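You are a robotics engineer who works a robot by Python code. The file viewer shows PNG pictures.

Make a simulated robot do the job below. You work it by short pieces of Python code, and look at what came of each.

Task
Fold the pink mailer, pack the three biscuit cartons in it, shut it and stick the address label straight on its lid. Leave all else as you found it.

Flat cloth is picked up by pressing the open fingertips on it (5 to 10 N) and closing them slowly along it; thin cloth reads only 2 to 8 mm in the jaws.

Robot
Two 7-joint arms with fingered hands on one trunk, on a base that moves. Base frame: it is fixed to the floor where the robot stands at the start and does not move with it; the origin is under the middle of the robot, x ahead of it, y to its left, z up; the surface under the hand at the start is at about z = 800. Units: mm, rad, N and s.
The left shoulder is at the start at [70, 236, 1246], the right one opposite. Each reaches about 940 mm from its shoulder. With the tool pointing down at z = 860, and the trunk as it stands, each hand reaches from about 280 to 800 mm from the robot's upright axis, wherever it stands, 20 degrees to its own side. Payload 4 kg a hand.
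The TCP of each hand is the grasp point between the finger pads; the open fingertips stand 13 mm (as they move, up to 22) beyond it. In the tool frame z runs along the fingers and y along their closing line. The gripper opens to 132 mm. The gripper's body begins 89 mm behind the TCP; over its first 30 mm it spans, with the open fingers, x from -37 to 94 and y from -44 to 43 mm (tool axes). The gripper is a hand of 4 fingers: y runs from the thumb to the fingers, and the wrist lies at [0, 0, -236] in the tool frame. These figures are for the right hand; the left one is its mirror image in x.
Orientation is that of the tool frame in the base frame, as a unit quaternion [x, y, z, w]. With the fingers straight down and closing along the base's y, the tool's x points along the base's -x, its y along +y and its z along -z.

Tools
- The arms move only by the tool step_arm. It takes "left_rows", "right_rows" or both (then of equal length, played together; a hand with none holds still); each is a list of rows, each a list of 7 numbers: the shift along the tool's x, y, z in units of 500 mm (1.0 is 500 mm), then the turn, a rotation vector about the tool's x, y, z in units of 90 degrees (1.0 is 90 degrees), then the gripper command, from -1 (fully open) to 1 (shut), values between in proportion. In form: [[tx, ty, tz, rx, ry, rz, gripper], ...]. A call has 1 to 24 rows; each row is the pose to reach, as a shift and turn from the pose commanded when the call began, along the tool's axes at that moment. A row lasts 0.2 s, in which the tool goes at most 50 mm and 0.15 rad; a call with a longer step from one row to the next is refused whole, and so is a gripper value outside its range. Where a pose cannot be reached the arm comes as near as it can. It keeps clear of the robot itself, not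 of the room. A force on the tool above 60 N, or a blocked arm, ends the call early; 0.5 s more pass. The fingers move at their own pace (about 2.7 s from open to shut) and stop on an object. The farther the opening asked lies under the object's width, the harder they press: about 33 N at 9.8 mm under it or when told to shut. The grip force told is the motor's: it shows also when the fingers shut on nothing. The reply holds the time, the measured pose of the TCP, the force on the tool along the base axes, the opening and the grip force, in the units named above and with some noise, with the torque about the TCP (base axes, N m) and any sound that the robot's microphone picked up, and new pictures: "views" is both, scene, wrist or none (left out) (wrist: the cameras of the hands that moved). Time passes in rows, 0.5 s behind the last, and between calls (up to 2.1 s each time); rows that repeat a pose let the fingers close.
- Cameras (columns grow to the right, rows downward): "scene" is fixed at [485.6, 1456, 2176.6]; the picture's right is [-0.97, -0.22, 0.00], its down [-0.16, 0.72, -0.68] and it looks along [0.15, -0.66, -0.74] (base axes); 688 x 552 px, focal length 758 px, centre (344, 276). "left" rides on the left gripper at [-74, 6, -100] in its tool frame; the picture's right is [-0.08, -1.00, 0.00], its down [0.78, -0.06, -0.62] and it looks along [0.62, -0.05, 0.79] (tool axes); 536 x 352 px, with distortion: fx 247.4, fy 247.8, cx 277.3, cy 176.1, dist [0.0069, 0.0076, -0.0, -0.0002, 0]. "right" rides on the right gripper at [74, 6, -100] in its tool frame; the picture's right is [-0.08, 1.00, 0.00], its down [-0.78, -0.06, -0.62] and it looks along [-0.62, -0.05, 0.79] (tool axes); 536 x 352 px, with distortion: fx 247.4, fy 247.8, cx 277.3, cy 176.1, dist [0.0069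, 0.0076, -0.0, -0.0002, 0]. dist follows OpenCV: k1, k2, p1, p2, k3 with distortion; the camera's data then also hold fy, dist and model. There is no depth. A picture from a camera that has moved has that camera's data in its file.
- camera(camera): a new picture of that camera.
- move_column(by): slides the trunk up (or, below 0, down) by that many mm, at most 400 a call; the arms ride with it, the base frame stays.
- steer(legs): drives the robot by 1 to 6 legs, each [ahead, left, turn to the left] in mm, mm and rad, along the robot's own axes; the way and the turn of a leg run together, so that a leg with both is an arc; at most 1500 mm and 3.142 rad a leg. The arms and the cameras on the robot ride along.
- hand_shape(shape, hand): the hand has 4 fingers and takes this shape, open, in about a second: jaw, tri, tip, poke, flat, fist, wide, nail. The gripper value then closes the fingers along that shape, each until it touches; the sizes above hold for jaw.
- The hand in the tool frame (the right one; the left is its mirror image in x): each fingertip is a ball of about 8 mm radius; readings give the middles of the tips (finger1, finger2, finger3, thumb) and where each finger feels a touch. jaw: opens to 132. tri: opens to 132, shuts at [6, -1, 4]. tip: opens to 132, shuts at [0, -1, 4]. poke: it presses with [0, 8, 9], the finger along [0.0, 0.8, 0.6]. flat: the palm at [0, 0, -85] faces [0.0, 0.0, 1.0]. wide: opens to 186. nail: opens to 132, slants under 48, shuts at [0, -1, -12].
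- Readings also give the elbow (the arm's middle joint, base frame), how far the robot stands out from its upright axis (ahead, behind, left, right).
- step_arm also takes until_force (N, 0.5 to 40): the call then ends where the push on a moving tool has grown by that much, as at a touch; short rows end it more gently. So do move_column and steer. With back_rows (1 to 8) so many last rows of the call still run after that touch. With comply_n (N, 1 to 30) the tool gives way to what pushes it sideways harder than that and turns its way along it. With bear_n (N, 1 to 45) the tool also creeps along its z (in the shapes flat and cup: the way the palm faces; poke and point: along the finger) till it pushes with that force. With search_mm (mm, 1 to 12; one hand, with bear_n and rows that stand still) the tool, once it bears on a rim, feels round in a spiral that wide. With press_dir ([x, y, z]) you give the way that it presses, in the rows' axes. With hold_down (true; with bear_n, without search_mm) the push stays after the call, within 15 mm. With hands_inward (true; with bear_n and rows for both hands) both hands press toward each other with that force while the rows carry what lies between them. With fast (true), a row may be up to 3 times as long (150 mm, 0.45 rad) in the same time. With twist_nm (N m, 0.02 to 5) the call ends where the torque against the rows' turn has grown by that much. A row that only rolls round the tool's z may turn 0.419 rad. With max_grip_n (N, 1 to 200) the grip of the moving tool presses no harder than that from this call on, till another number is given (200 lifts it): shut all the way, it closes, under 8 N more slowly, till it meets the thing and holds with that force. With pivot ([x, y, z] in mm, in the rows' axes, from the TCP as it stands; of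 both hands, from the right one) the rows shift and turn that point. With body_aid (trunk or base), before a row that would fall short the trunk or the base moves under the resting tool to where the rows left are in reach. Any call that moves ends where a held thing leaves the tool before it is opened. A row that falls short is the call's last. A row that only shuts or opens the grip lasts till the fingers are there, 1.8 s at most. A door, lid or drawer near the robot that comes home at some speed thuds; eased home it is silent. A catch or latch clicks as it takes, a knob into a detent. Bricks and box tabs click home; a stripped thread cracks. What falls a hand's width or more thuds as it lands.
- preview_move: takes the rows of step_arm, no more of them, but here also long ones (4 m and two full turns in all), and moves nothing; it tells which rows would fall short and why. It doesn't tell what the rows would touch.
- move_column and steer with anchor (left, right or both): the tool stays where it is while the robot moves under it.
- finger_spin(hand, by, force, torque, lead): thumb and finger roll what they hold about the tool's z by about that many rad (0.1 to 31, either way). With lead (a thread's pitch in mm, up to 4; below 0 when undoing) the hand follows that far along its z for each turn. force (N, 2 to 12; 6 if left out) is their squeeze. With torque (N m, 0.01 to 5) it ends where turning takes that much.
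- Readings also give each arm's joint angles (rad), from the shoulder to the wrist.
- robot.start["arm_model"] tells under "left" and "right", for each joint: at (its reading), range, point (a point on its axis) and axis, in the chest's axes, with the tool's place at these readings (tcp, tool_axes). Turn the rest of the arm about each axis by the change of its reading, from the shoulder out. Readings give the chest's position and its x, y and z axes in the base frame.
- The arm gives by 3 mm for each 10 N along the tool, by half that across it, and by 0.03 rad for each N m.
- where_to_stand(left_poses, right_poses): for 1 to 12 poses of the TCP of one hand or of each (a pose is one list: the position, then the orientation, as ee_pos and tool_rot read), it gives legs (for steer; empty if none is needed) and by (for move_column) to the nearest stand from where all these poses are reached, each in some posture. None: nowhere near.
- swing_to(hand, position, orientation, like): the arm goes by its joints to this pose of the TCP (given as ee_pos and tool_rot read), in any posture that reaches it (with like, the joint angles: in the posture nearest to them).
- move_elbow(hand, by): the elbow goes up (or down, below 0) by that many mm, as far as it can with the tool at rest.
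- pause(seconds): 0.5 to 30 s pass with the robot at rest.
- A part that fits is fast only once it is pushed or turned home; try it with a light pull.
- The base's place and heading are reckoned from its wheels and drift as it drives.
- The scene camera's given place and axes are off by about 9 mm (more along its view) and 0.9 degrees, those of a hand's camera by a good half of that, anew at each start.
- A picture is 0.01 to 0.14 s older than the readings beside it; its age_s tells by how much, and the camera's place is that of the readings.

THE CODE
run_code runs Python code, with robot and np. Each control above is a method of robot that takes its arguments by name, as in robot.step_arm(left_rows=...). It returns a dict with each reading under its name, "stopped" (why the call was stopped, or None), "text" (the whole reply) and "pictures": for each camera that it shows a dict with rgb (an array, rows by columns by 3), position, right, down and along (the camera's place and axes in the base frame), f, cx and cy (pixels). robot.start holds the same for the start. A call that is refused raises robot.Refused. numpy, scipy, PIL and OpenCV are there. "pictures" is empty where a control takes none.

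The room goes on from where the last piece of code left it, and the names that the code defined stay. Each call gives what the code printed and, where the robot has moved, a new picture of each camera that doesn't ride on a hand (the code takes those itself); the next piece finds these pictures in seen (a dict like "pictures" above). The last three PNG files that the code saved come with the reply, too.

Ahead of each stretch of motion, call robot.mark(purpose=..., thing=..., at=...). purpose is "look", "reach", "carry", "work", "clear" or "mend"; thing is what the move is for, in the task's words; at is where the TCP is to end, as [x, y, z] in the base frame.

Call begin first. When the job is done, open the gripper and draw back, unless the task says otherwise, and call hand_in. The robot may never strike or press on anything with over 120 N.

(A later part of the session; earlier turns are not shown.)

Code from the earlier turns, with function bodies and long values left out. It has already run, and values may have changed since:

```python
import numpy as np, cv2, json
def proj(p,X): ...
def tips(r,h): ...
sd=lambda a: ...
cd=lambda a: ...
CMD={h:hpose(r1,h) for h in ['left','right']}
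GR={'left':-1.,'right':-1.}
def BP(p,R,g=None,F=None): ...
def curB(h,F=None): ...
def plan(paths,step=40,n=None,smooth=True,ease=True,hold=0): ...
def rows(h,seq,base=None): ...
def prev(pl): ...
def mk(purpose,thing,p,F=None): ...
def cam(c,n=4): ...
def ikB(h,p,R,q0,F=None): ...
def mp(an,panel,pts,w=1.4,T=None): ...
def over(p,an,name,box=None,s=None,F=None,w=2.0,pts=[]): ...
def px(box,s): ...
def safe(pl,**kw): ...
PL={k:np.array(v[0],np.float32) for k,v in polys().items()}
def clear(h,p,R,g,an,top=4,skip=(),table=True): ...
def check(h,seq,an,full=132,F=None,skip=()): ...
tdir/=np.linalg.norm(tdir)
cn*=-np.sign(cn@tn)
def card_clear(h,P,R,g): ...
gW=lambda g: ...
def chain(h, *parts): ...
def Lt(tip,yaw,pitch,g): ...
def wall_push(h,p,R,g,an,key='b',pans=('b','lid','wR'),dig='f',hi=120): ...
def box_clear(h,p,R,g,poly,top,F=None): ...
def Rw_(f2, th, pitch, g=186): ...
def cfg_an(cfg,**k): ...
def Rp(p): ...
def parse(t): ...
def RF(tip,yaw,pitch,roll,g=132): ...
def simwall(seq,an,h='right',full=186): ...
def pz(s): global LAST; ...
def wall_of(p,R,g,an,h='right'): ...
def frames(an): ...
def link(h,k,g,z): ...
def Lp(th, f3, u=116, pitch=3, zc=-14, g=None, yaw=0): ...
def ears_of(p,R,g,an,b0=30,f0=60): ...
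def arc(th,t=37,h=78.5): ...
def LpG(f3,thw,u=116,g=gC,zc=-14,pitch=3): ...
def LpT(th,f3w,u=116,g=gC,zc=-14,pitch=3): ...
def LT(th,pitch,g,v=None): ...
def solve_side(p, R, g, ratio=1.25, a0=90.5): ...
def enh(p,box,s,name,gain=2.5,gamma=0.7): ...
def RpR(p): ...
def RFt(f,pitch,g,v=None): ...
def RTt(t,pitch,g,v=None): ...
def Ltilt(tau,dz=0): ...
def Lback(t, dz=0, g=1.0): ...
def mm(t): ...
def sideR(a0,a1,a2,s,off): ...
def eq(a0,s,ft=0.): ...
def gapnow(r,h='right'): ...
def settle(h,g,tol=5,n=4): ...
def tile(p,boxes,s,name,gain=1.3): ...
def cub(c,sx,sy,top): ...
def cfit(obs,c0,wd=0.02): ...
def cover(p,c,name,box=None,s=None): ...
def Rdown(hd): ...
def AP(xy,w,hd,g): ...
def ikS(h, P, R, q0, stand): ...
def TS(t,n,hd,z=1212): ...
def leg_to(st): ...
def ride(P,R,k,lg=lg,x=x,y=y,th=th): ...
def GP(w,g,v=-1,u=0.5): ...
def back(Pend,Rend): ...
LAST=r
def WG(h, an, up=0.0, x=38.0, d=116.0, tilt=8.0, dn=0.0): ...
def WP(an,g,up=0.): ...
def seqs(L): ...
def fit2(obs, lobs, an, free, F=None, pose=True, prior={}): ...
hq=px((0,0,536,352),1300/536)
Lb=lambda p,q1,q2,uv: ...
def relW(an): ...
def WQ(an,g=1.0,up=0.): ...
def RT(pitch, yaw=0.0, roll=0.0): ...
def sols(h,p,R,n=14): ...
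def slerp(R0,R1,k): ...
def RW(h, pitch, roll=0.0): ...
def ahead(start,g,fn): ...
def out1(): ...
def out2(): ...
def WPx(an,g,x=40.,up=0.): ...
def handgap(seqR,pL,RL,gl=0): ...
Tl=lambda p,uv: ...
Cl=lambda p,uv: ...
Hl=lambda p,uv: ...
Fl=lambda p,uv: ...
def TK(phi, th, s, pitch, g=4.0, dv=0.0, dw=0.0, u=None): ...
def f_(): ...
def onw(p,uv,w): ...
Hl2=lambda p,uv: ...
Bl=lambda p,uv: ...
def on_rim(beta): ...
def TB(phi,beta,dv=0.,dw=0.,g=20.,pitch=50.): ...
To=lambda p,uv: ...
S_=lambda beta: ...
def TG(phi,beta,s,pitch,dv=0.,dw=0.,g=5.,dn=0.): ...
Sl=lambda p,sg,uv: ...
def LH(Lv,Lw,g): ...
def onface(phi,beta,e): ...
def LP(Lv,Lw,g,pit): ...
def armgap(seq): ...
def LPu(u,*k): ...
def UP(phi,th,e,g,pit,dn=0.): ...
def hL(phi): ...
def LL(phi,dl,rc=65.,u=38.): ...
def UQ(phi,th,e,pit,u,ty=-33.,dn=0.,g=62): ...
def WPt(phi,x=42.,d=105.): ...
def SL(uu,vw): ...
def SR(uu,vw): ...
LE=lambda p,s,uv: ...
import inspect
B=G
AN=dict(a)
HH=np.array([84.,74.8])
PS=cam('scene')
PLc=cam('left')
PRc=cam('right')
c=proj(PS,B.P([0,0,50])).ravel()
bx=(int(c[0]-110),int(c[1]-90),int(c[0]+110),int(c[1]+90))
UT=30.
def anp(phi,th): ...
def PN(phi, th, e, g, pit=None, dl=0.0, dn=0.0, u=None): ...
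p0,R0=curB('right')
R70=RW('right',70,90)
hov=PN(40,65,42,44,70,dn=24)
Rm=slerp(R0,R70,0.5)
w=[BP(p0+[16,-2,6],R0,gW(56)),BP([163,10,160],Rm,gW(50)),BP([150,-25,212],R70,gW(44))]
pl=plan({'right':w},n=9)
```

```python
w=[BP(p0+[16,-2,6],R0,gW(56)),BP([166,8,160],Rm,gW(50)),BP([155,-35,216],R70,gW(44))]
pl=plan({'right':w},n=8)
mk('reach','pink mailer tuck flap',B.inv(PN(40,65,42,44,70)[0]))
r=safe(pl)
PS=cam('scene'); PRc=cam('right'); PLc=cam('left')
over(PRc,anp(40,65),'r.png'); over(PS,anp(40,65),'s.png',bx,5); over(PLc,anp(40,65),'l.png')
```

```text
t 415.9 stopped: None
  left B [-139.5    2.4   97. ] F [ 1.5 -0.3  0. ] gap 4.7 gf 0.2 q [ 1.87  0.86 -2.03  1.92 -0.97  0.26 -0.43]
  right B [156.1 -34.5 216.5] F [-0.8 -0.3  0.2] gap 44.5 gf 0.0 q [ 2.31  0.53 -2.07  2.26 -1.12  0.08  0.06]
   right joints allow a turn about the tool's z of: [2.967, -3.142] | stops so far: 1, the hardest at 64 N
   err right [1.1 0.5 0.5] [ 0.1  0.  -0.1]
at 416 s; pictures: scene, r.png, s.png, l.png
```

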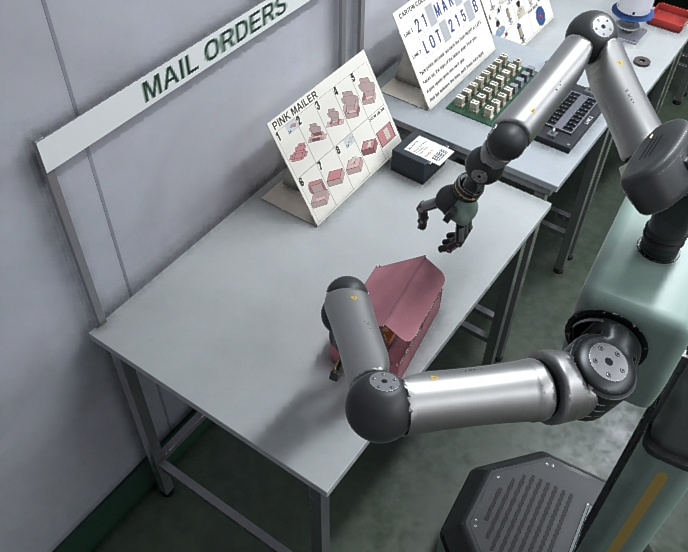

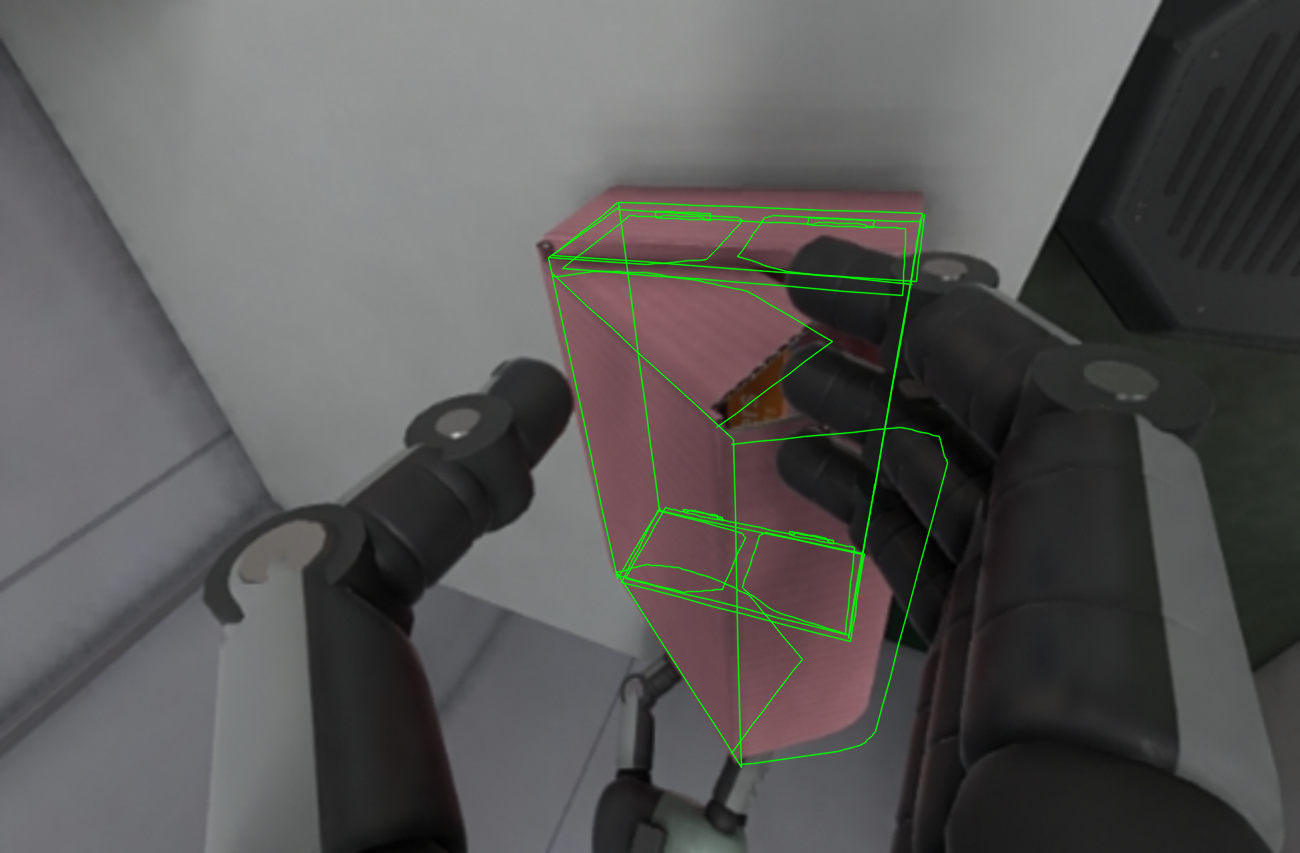

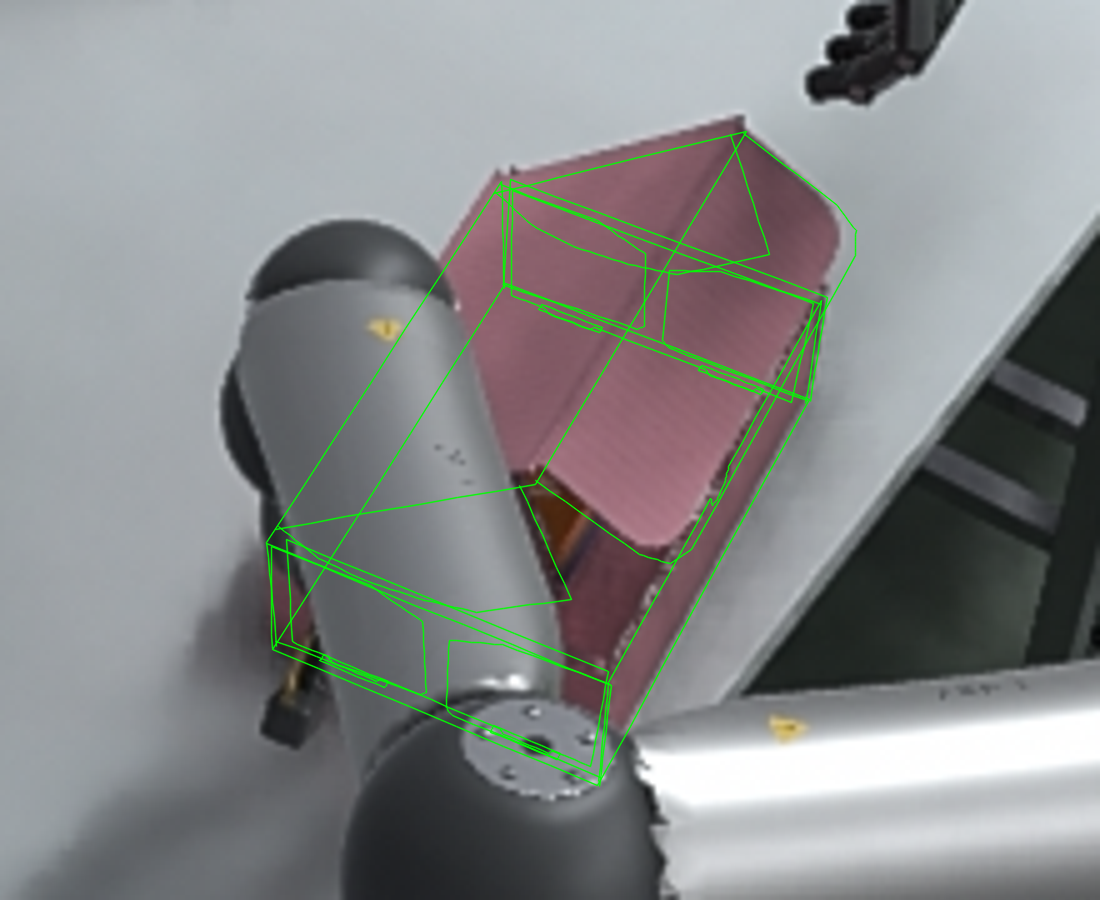

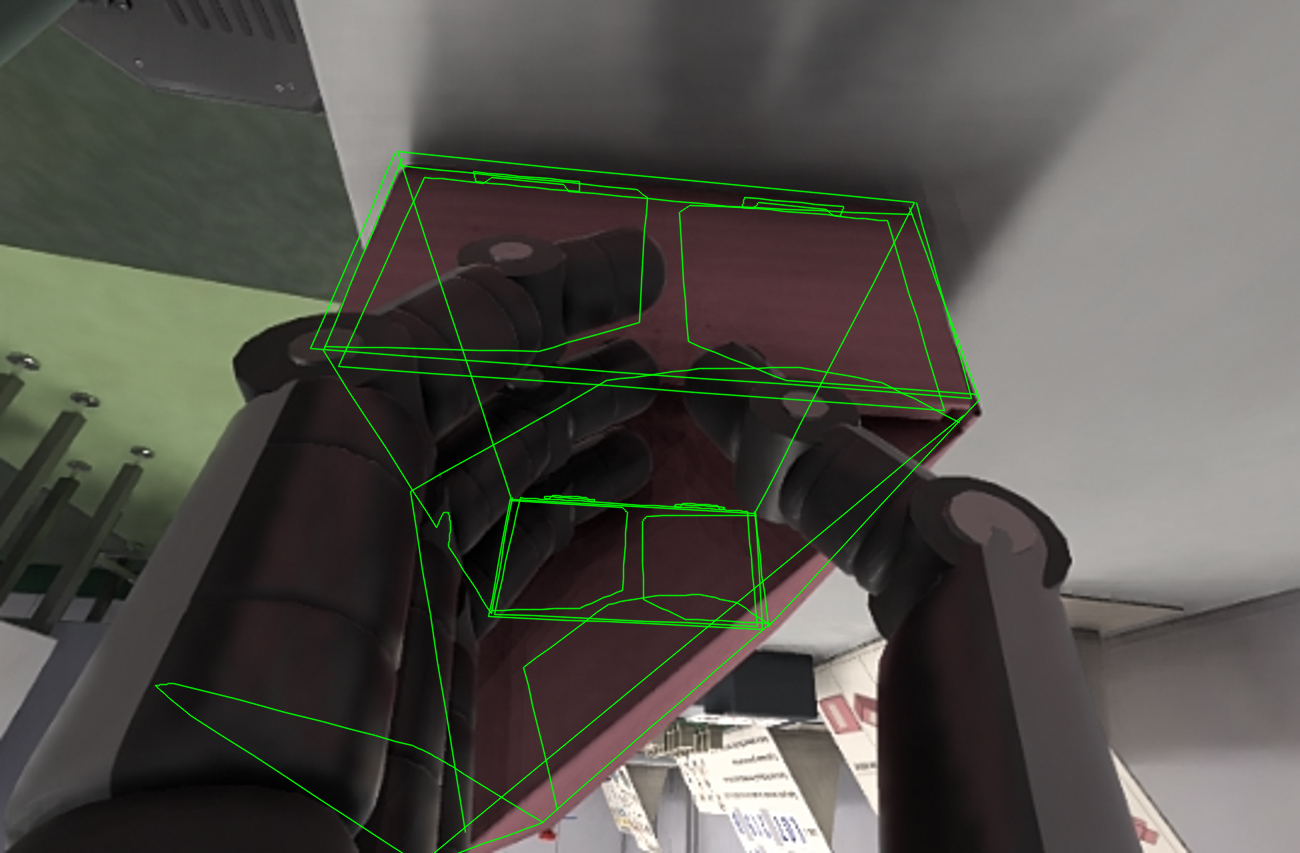

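```python
bR=(200,60,420,330); enh(PRc,bR,4.5,'r.png',1.5,0.8)
bL=(110,40,430,220); enh(PLc,bL,4,'l.png',2.2,0.7)
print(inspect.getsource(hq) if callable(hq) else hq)
```

```text
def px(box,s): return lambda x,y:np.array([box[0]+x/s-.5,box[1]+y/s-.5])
at 416 s; pictures: r.png, l.png
```

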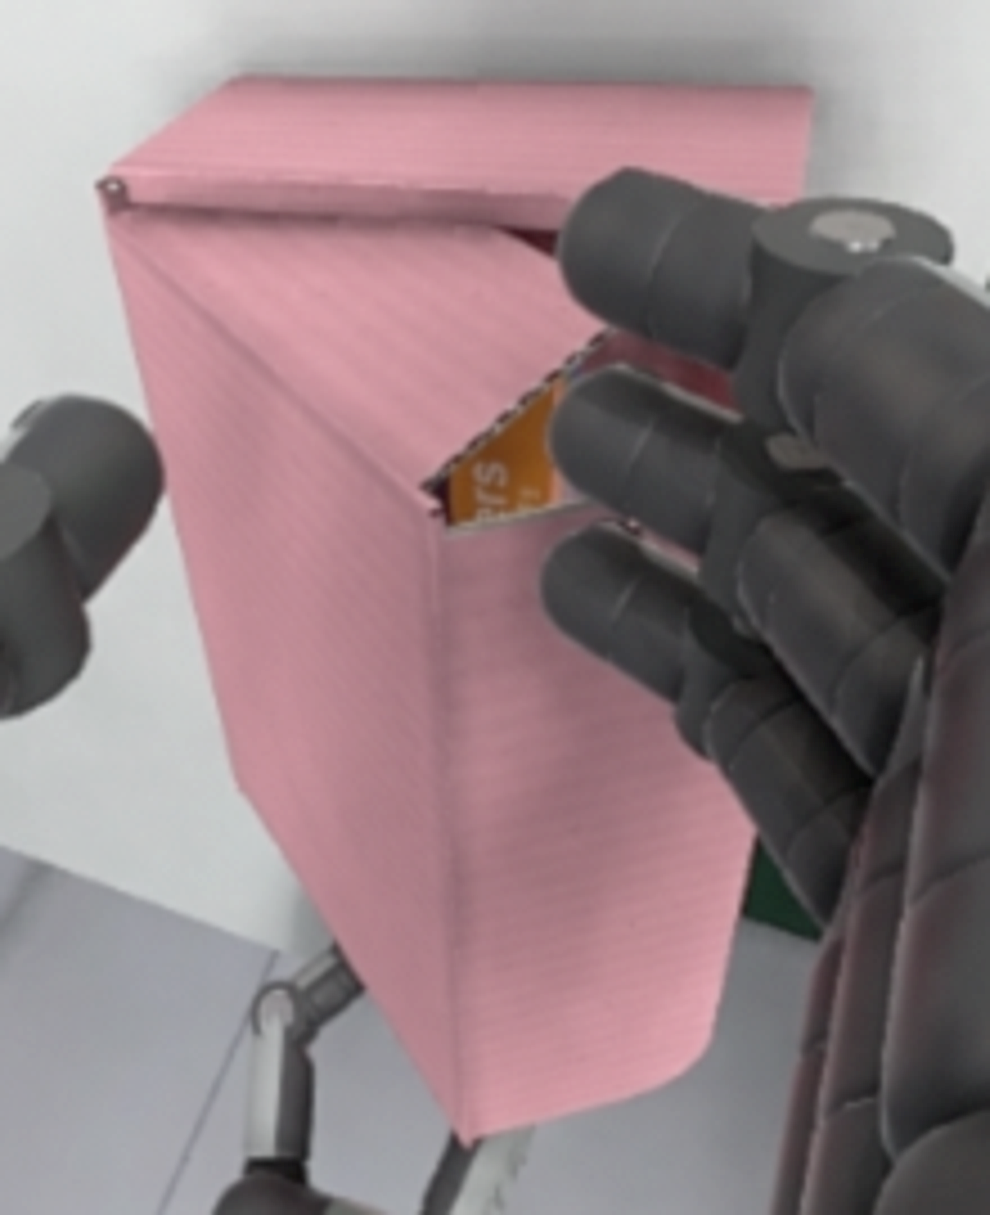

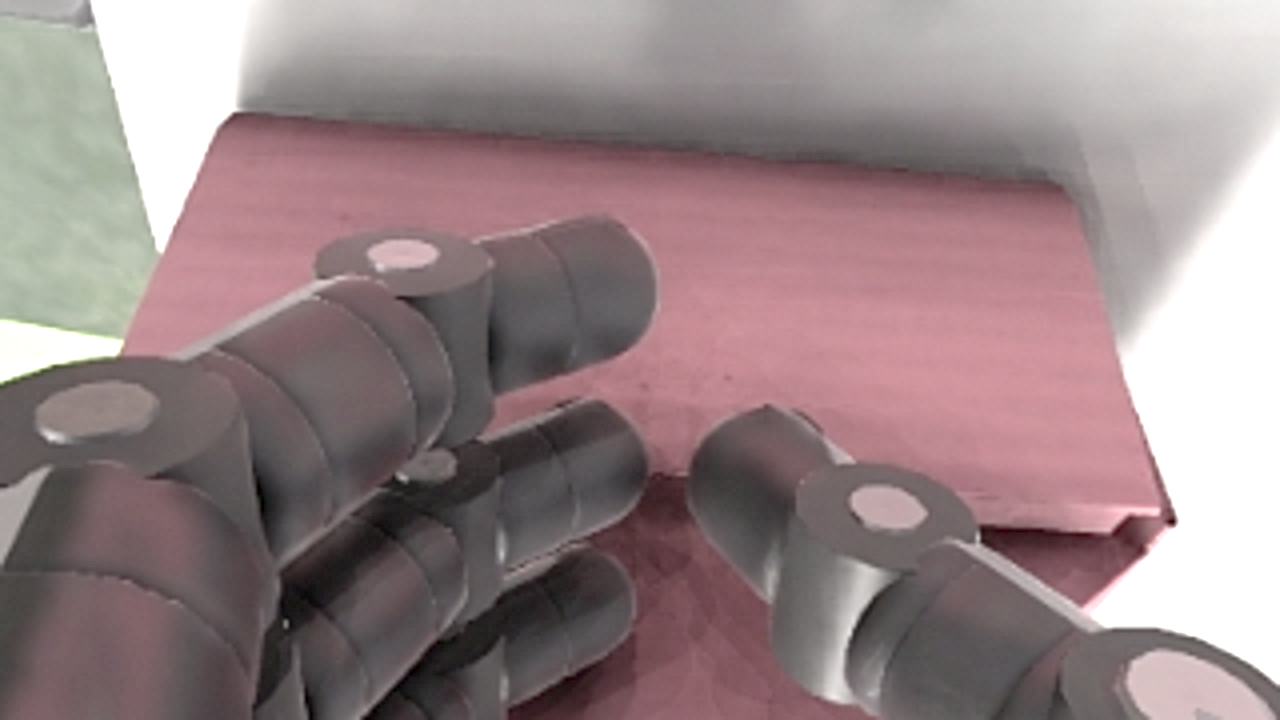

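```python
print(list(PL.keys()))
qR=px(bR,4.5); qL=px(bL,4)
bk=[k for k in PL if k in('base','bottom','bot','0')]; print(bk)
base=list(PL.keys())[0]
obs=[(PRc,base,(123.3,78.5,0.5),qR(236,78)),(PRc,base,(123.3,-78.5,0.5),qR(811,90)),
     (PRc,'b',(119.8,152.8,0.5),qR(100,188)),(PRc,'b',(-119.8,152.8,0.5),qR(238,785)),
     (PRc,'lid',(112,307.4,0.5),qR(437,512)),(PRc,'lid',(-112,307.4,0.5),qR(468,1143)),
     (PLc,base,(-123.3,-78.5,0.5),qL(232,113)),(PLc,base,(-123.3,78.5,0.5),qL(1062,185)),(PLc,'b',(-119.8,152.8,0.5),qL(1173,523))]
lobs=[To(PRc,qR(730,950)),To(PRc,qR(752,850)),Hl(PRc,qR(135,350)),Hl(PRc,qR(200,640))]
G,a=fit2(obs,lobs,anp(40,68),['b','lid','tuck'])
print('phi',180-a['b']-a['lid'],mp(a,'lid',[(0,152.8)]))
over(PRc,a,'r.png',F=G)
```

```text
['base', 'f', 'b', 'lid', 'tuck', 'efL', 'ebL', 'wL', 'oL', 'iL', 'efR', 'ebR', 'wR', 'oR', 'iR']
['base']
res [ 1.2  0.2 -1.4  0.7 -0.3 -0.8 -0.4  1.3  0.4  0.  -0.5  0.3  0.7  0.
 -1.2  0.8 -0.1 -1.1  0.1 -0.1  0.2 -0.  -0.  -0.1  0. ]
shift [6.2 1.6 0. ] turn 0.28 {'b': 86.1, 'lid': 54.0, 'tuck': 73.7}
phi 39.91871711672223 [[ 0.         84.21514186 74.82893403]]
at 416 s; pictures: r.png
```

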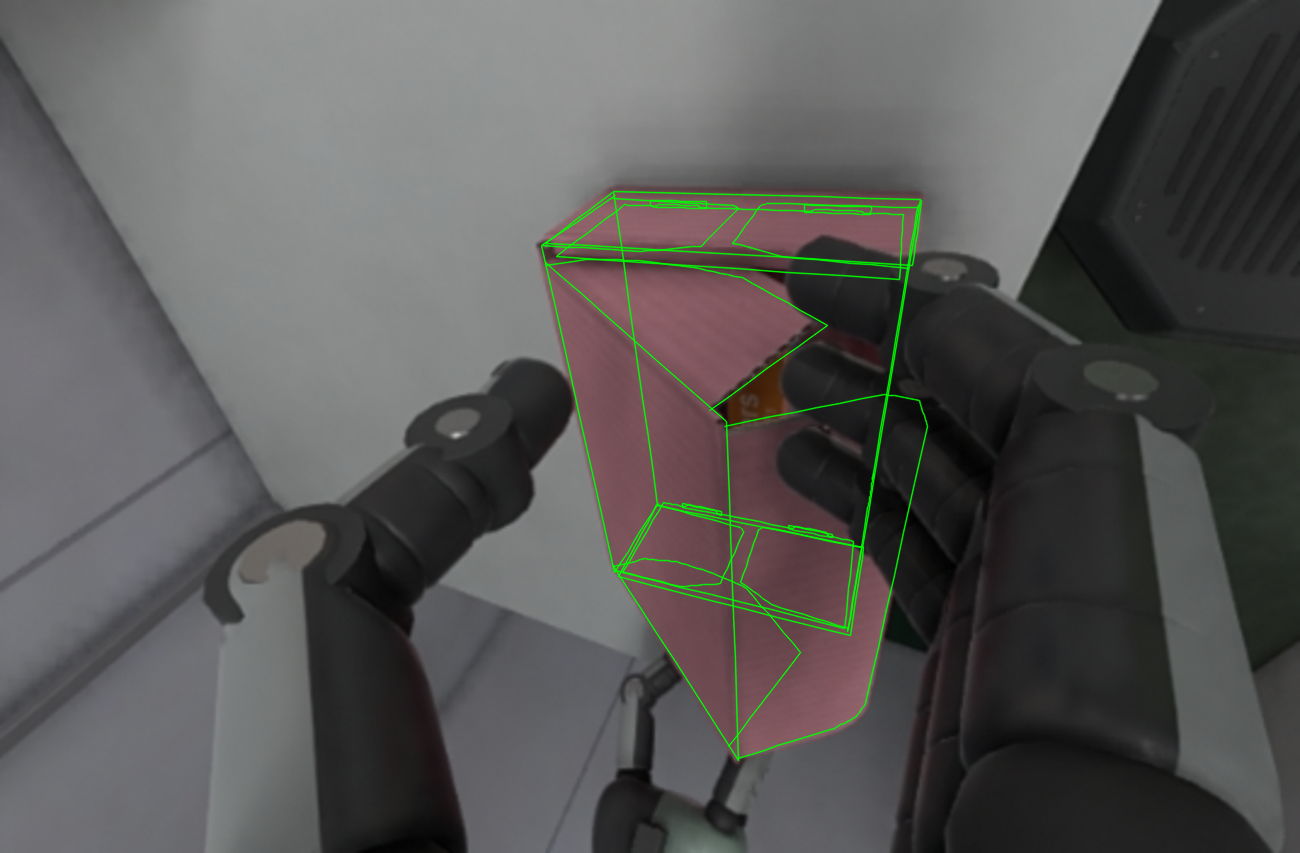

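```python
B=G; AN=dict(a); HH=np.array([84.2,74.8])
RV=RW('left',90,90)
pr0=PN(40,74,42,44,70,dn=1.0); print(PN.info,B.inv(pr0[0]))
tgt=B.inv(pr0[0])
sR=chain('right',([BP([100,-46,208],R70,gW(44)),BP([48,tgt[1]-6,tgt[2]+17],R70,gW(44))],4),([BP(tgt+[3,-3,6],R70,gW(44))],1),([pr0],1))
pl0,Rl0=curB('left')
HO=85.8
sL=chain('left',([BP(pl0+[-20,8,4],Rl0,gW(5))],1),([BP([-168,95,100],slerp(Rl0,RV,0.6),gW(5)),BP([-125,158,78],RV,gW(5)),BP([-30,156,56],RV,gW(5))],8),([BP([15,HO+42+12,53],RV,gW(5))],2),([BP([24,HO+42+3,53],RV,gW(5))],1))
print(check('right',sR,AN,186)[:4]); print(check('left',sL,AN,186)[:6])
hl=(CMD['left'][0],CMD['left'][1],GR['left'])
sL2=[hl]*5+sL; sR2=sR+[sR[-1]]*(len(sL2)-len(sR))
pl={'left':sL2,'right':sR2}
t=robot.preview_move(left_rows=rows('left',sL2),right_rows=rows('right',sR2))['text']; print(t)
```

```text
{'pit': 70, 'Pf': array([-75. , 159.6]), 'th': array([-16.8, 180.8]), 'd': np.float64(9.1), 'h': np.float64(5.7), 'tip': array([-92.3, 135. ])} [ 30.         -48.55273511 174.51863194]
[(5, 0.9, 'tuck', 'f1tip'), (4, 7.5, 'tuck', 'f3tip'), (3, 16.2, 'lid', 'thtip'), (2, 23.6, 'tuck', 'f1tip')]
[(11, -1.8, 'lid', 'f1mid'), (10, 6.3, 'b', 'f1mid'), (9, 13.7, 'lid', 'f1pip'), (0, 20.9, 'wL', 'f3tip'), (8, 20.9, 'lid', 'f1pip'), (3, 23.6, 'oL', 'f3tip')]
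every row is in reach
left fingertips at the last pose, as now bent (base frame): [[730.0, 334.0, 848.0], [725.0, 312.0, 848.0], [718.0, 290.0, 847.0], [746.0, 306.0, 850.0]]
right fingertips at the last pose, as now bent (base frame): [[527.0, 332.0, 959.0], [534.0, 354.0, 959.0], [539.0, 377.0, 959.0], [589.0, 340.0, 983.0]]
at 416 s; pictures: scene
```

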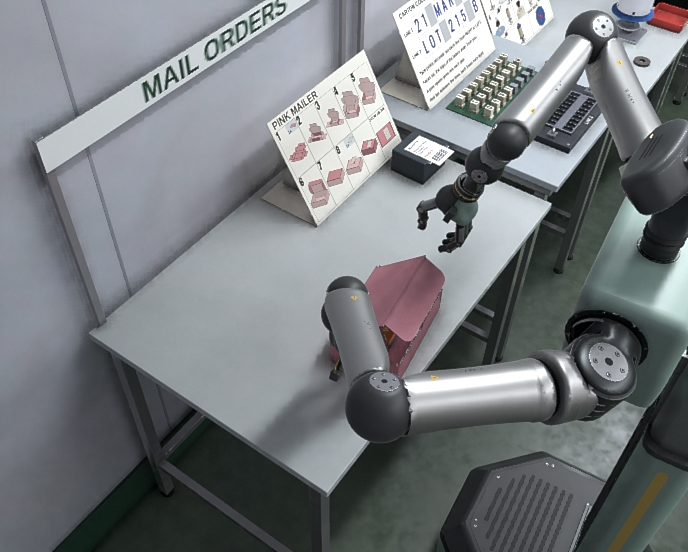

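```python
q=np.array(LAST['left_joint angles'])
for p,R,g in sL:
    q,e,er,pts_=ikB('left',B.inv(p),B.R.T@R,q)
print(q.round(2),e,er,pts_.round(0))
ptsL=pts_
seqR=[PN(40,74,42,44,70),PN(38,95,42,44,68),PN(37,112,42,44),PN(27,115,42,44),PN(20,105,42,44),PN(8,95,42,44,80),PN(0,90,42,44,85)]
print(ahead({'left':sL[-1]},gW(5),lambda:armgap(seqR[:5])), ahead({'left':sL[-1]},gW(5),lambda:armgap(seqR[5:])))
print([card_clear('left',p,R,5) for p,R,g in sL])
```

```text
[ 1.71 -0.13 -2.2   0.83 -1.16  0.53 -0.5 ] 0.023237327737127535 0.00011080125091811166 [[-156. -440.  410.]
 [-229. -437.  410.]
 [-211. -335.  425.]
 [-143. -100.  439.]
 [  43.   96.  357.]
 [  24.  131.  289.]
 [  24.  131.  234.]]
[(42.3, 0, 'wrist', 'forearm'), (44.6, 2, 'wrist', 'forearm'), (47.9, 1, 'wrist', 'forearm')] [(59.7, 0, 'wrist', 'forearm'), (62.0, 1, 'wrist', 'forearm')]
Traceback (most recent call last):
  File "code315", line 9, in <module>
    print([card_clear('left',p,R,5) for p,R,g in sL])
           ~~~~~~~~~~^^^^^^^^^^^^^^
  File "code64", line 9, in card_clear
    nm,C,rad=spheres(h,g); X=P+C@R.T; s=(X-c0)@tdir; d=np.hypot((X-c0)@cn,np.maximum(0,-s))-rad; return round(d.min())
                                         ~^~~
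TypeError: unsupported operand type(s) for -: 'float' and 'dict'
at 416 s; pictures: none, as the robot has not moved
```

```python
print(tdir,cn)
for uv in [(315,225),(262,196),(400,138)]:
    X=onw(PS,uv,0); print(uv,np.round(X,0))
```

```text
[-0.38737492 -0.92192227  0.        ] [-0.80852485  0.3397274   0.48049231]
(315, 225) [244. 316.   0.]
(262, 196) [279. 497.   0.]
(400, 138) [686. 266.   0.]
at 416 s; pictures: none, as the robot has not moved
```

```python
sL[-1]=BP([24,HO+42+5,53],RV,gW(5))
sL2=[hl]*4+sL; sR2=sR+[sR[-1]]*(len(sL2)-len(sR))
mk('reach','pink mailer tuck flap and hinge',B.inv(pr0[0]))
r=safe({'left':sL2,'right':sR2})
print(B.inv(tips(r,'right')).round(1),gapnow(r),'\n',B.inv(tips(r,'left')).round(1))
PS=cam('scene'); PRc=cam('right'); PLc=cam('left')
over(PRc,AN,'r.png'); over(PLc,AN,'l.png')
```

```text
t 419.5 stopped: None
  left B [ 24.4 134.1  52.9] F [ 0.9  0.1 -0.4] gap 4.7 gf 0.1 q [ 1.7  -0.12 -2.16  0.83 -1.19  0.5  -0.52]
  right B [ 30.4 -47.8 173.9] F [ 1.3 -0.9  1.1] gap 45.2 gf 0.1 q [ 2.2   0.15 -2.    2.12 -1.09  0.04  0.3 ]
   right_touch: [-, -, [-23.5, 30.5, 15.8], -] | left joints allow a turn about the tool's z of: [2.793, -3.84] | right joints allow a turn about the tool's z of: [2.793, -3.491] | stops so far: 1, the hardest at 64 N
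   err left [ 0.4  1.3 -0.1] [-0.1  0.1  0. ]
   err right [ 0.4  0.8 -0.6] [-0.1  0.1  0.3]
[[ 53.3 -75.  158.9]
 [ 30.6 -73.6 159.2]
 [  7.2 -73.9 158.9]
 [ 30.1 -15.9 182.5]] 45.3 
 [[  2.  122.7  47.9]
 [ 24.8 124.2  47.2]
 [ 47.2 122.7  46.9]
 [ 24.5 146.2  48.9]]
at 419 s; pictures: scene, r.png, l.png
```

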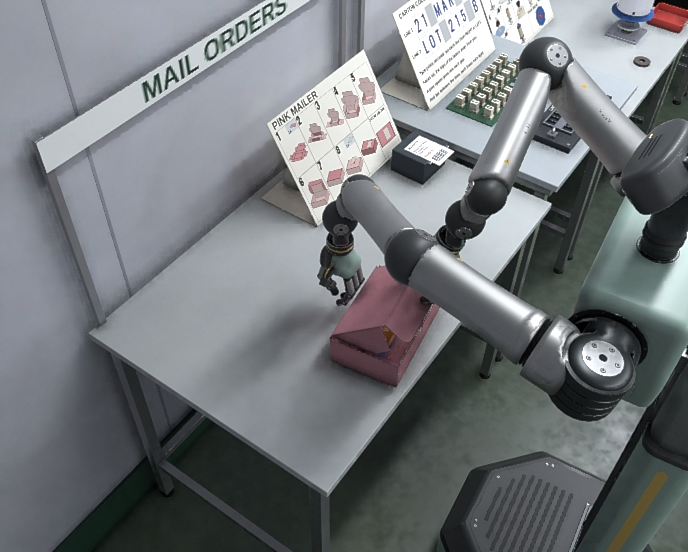

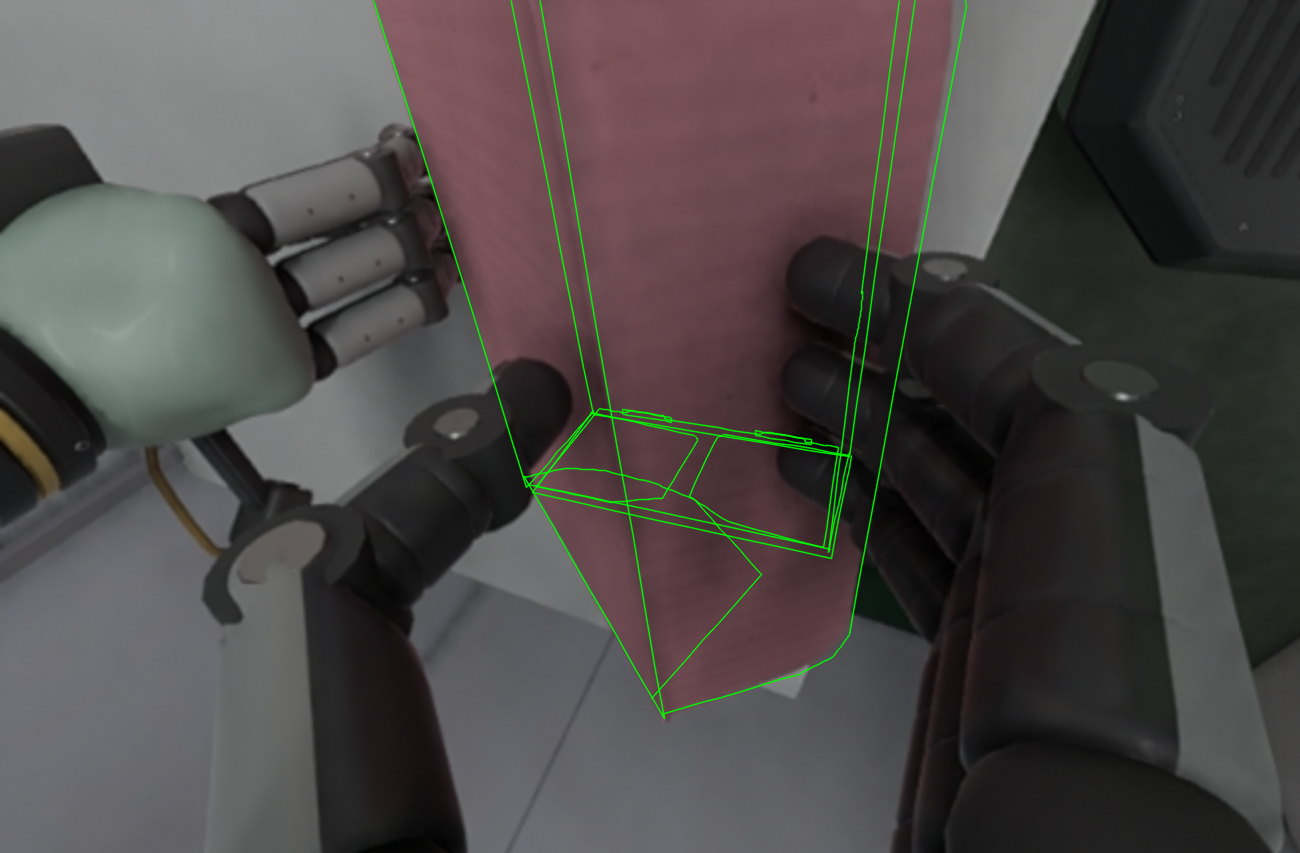

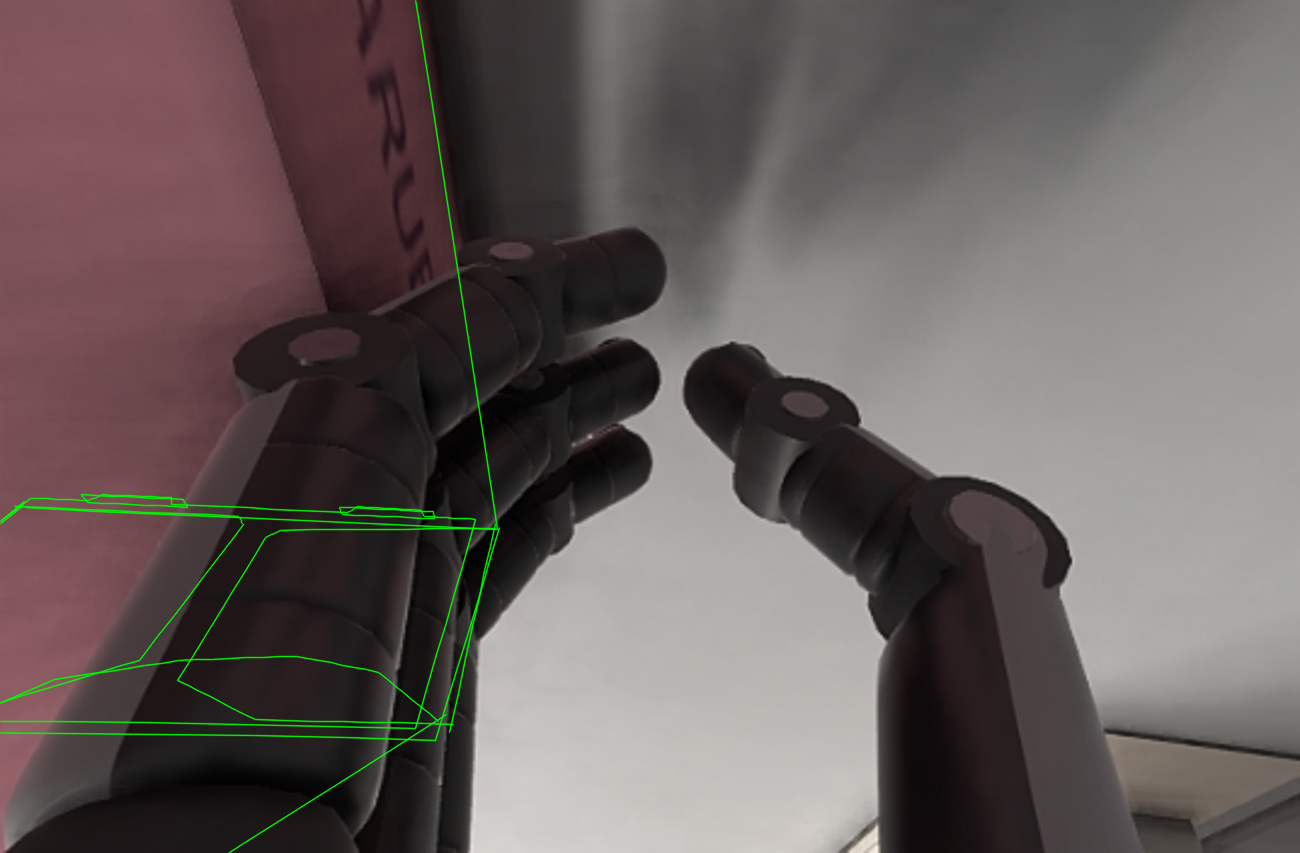

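```python
for uv in [(232,0),(328,308)]: print(onw(PLc,hq(*uv),75.5).round(1))
sR=[PN(39.5,80,42,44,70),PN(39,88,42,44,69.5),PN(38,96,42,44,69),PN(37,104,42,44,68.5),PN(36,111,42,44,67.5),PN(35,116,42,44),PN(34,118,42,44)]
print(PN.info)
Lb=BP([24.5,HO+42-0.5,53],RV,gW(5))
sL=[BP([24.5,HO+42+2,53],RV,gW(5))]+[Lb]*6
mk('work','pink mailer tuck flap',B.inv(sR[-1][0]))
r=safe({'left':sL,'right':sR})
print(B.inv(tips(r,'right')).round(1),gapnow(r),'\n',B.inv(tips(r,'left')).round(1))
PS=cam('scene'); PRc=cam('right'); PLc=cam('left')
over(PRc,anp(34,114),'r.png'); over(PS,anp(34,114),'s.png',bx,5); over(PLc,anp(34,114),'l.png')
```

```text
[-37.6  86.   75.5]
[-3.7 85.9 75.5]
{'pit': np.float64(66.6), 'Pf': array([-58. , 120.5]), 'th': array([ -1.1, 145.1]), 'd': np.float64(44.5), 'h': np.float64(-0.0), 'tip': array([-51.3,  91.6])}
t 421.2 stopped: None
  left B [ 24.  127.3  52.4] F [0.4 1.8 0.5] gap 4.7 gf 0.1 q [ 1.71 -0.11 -2.14  0.87 -1.19  0.48 -0.5 ]
  right B [ 31.2 -32.7 136.7] F [ 0.2 -2.8  2.1] gap 45.5 gf 0.0 q [ 2.13  0.11 -2.06  2.1  -1.07 -0.11  0.32]
   left_touch: [[-23.4, 42.1, -23.1], -, [23.4, 42.3, -22.3], -] | right_touch: [[22.9, 24.4, 8.7], [0.0, 24.8, 9.3], [-23.6, 25.6, 9.1], [0.5, -24.4, 7.4]] | left joints allow a turn about the tool's z of: [2.793, -3.665] | right joints allow a turn about the tool's z of: [2.793, -3.491] | stops so far: 1, the hardest at 64 N
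   err left [-0.5  0.  -0.6] [-0.2 -0.   0. ]
   err right [ 1.2 -0.3 -0.3] [-0.1 -0.1 -0.4]
[[ 53.8 -59.3 120.1]
 [ 31.  -59.  119.8]
 [  8.5 -58.7 119.7]
 [ 31.3  -1.4 147.1]] 46.2 
 [[  1.6 116.5  47.6]
 [ 24.4 117.4  46.7]
 [ 46.6 117.1  47.3]
 [ 24.1 139.4  48.4]]
at 421 s; pictures: scene, r.png, s.png, l.png
```

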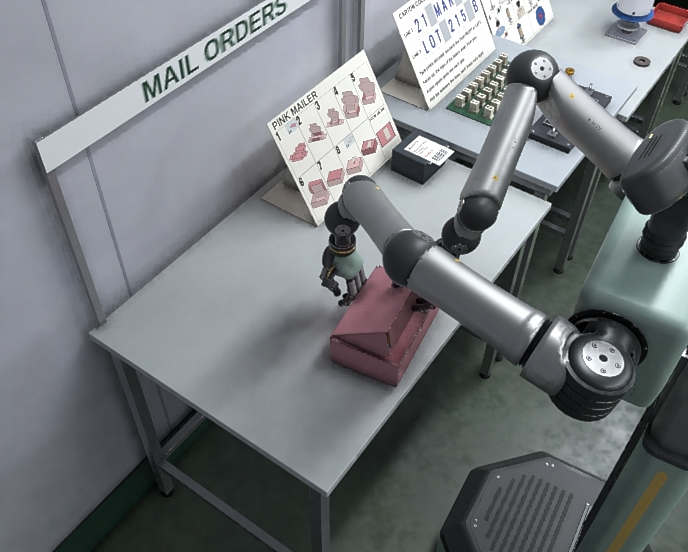

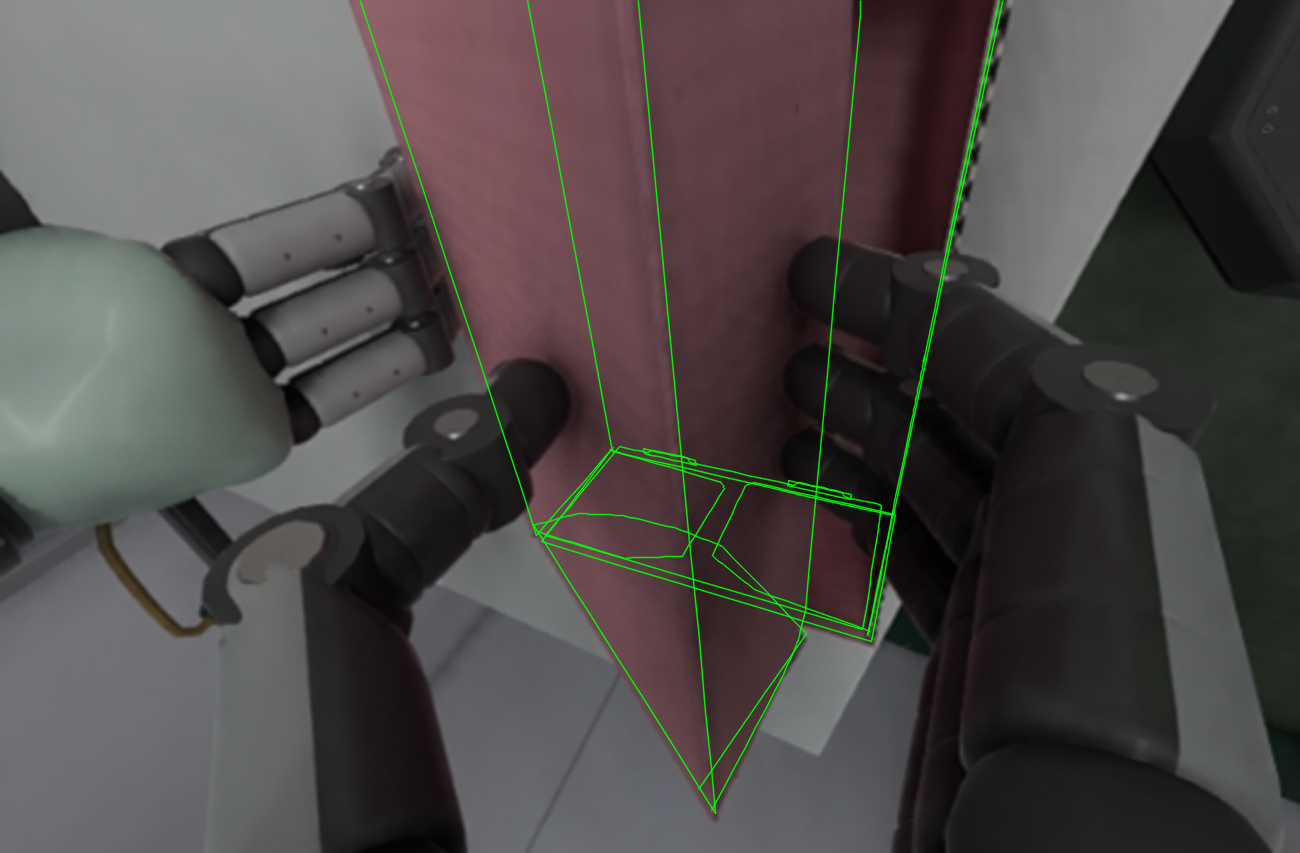

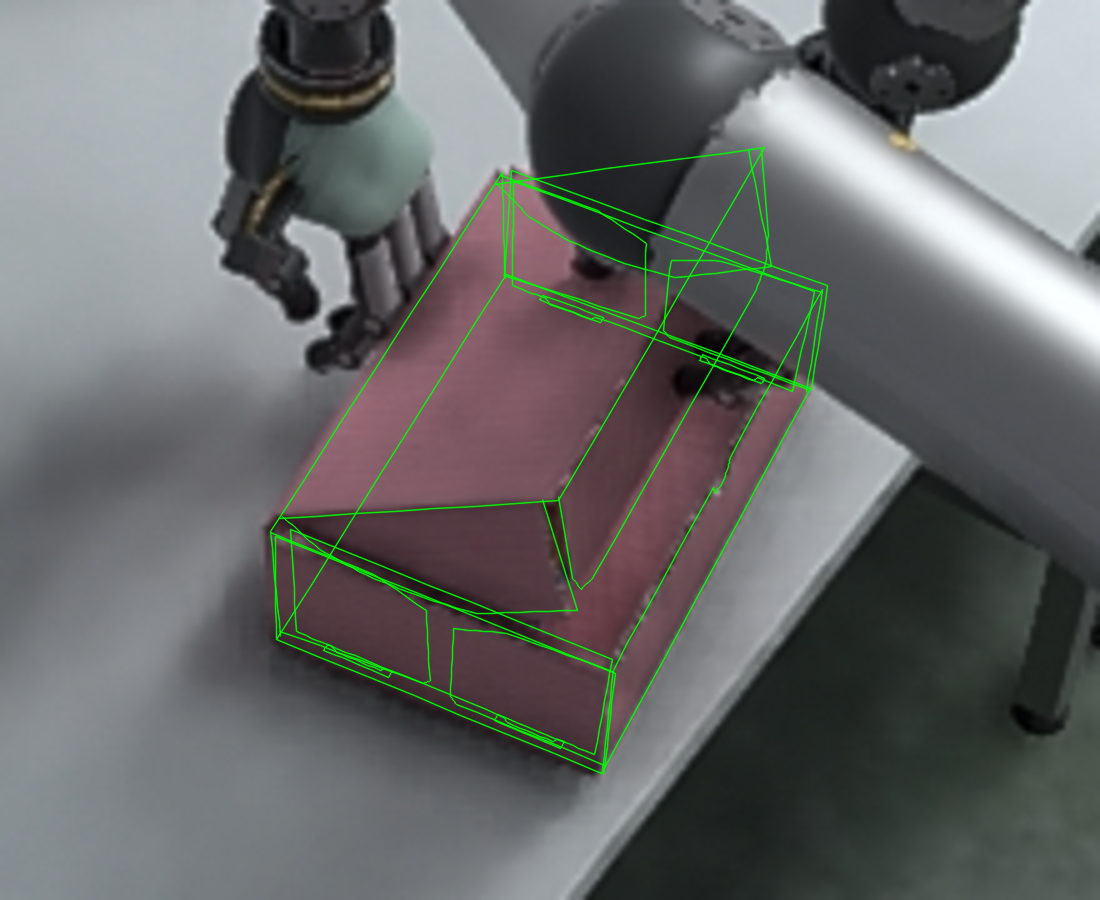

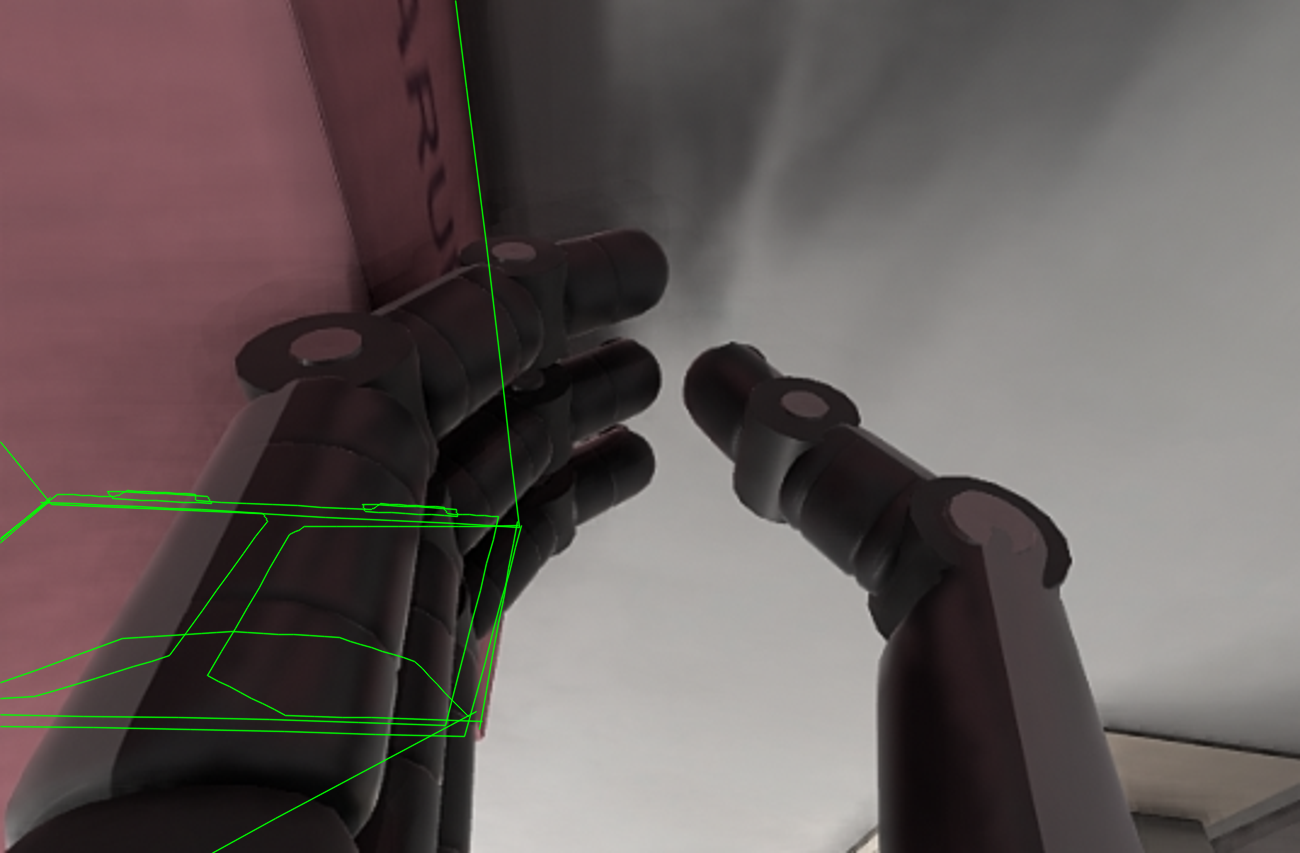

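```python
sR=[PN(31,117,42,44),PN(28,115,42,44),PN(25,113,42,44),PN(23,110,42,44),PN(21,106,42,44)]
print(PN.info)
mk('work','pink mailer tuck flap',B.inv(sR[-1][0]))
r=safe({'right':sR},until_force=8)
print(B.inv(tips(r,'right')).round(1),gapnow(r))
PS=cam('scene'); PRc=cam('right')
over(PRc,anp(21,104),'r.png'); enh(PS,bx,5,'s.png',1.3,0.8); enh(PRc,(0,0,536,352),2.4,'r2.png',1.6,0.8)
```

```text
{'pit': np.float64(51.1), 'Pf': array([-73.5,  89.2]), 'th': array([-25.2, 128.2]), 'd': np.float64(33.3), 'h': np.float64(0.0), 'tip': array([-66.2,  60.5])}
t 423.0 stopped: None
  left B [ 23.8 127.7  52.6] F [-0.2  1.   1.5] gap 4.8 gf 0.0 q [ 1.71 -0.11 -2.14  0.87 -1.19  0.48 -0.5 ]
  right B [ 29.9 -52.7 111. ] F [-0.3 -0.7  0.8] gap 45.6 gf 0.2 q [ 2.1  -0.11 -2.14  2.26 -1.2  -0.48  0.71]
   left_touch: [-, -, [23.1, 43.3, -22.6], -] | right_touch: [[23.8, 24.8, 9.8], [-0.2, 25.0, 9.8], [-21.9, 26.0, 9.8], [0.2, -27.0, 8.7]] | right joints allow a turn about the tool's z of: [2.269, -2.967] | stops so far: 1, the hardest at 64 N
   err right [-0.1  0.6 -0.9] [-0.2 -0.1 -0.1]
[[ 52.6 -73.4  88.3]
 [ 30.3 -72.8  88.8]
 [  7.4 -73.3  87.6]
 [ 29.9 -25.  128.8]] 45.4
at 423 s; pictures: scene, r.png, s.png, r2.png
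```

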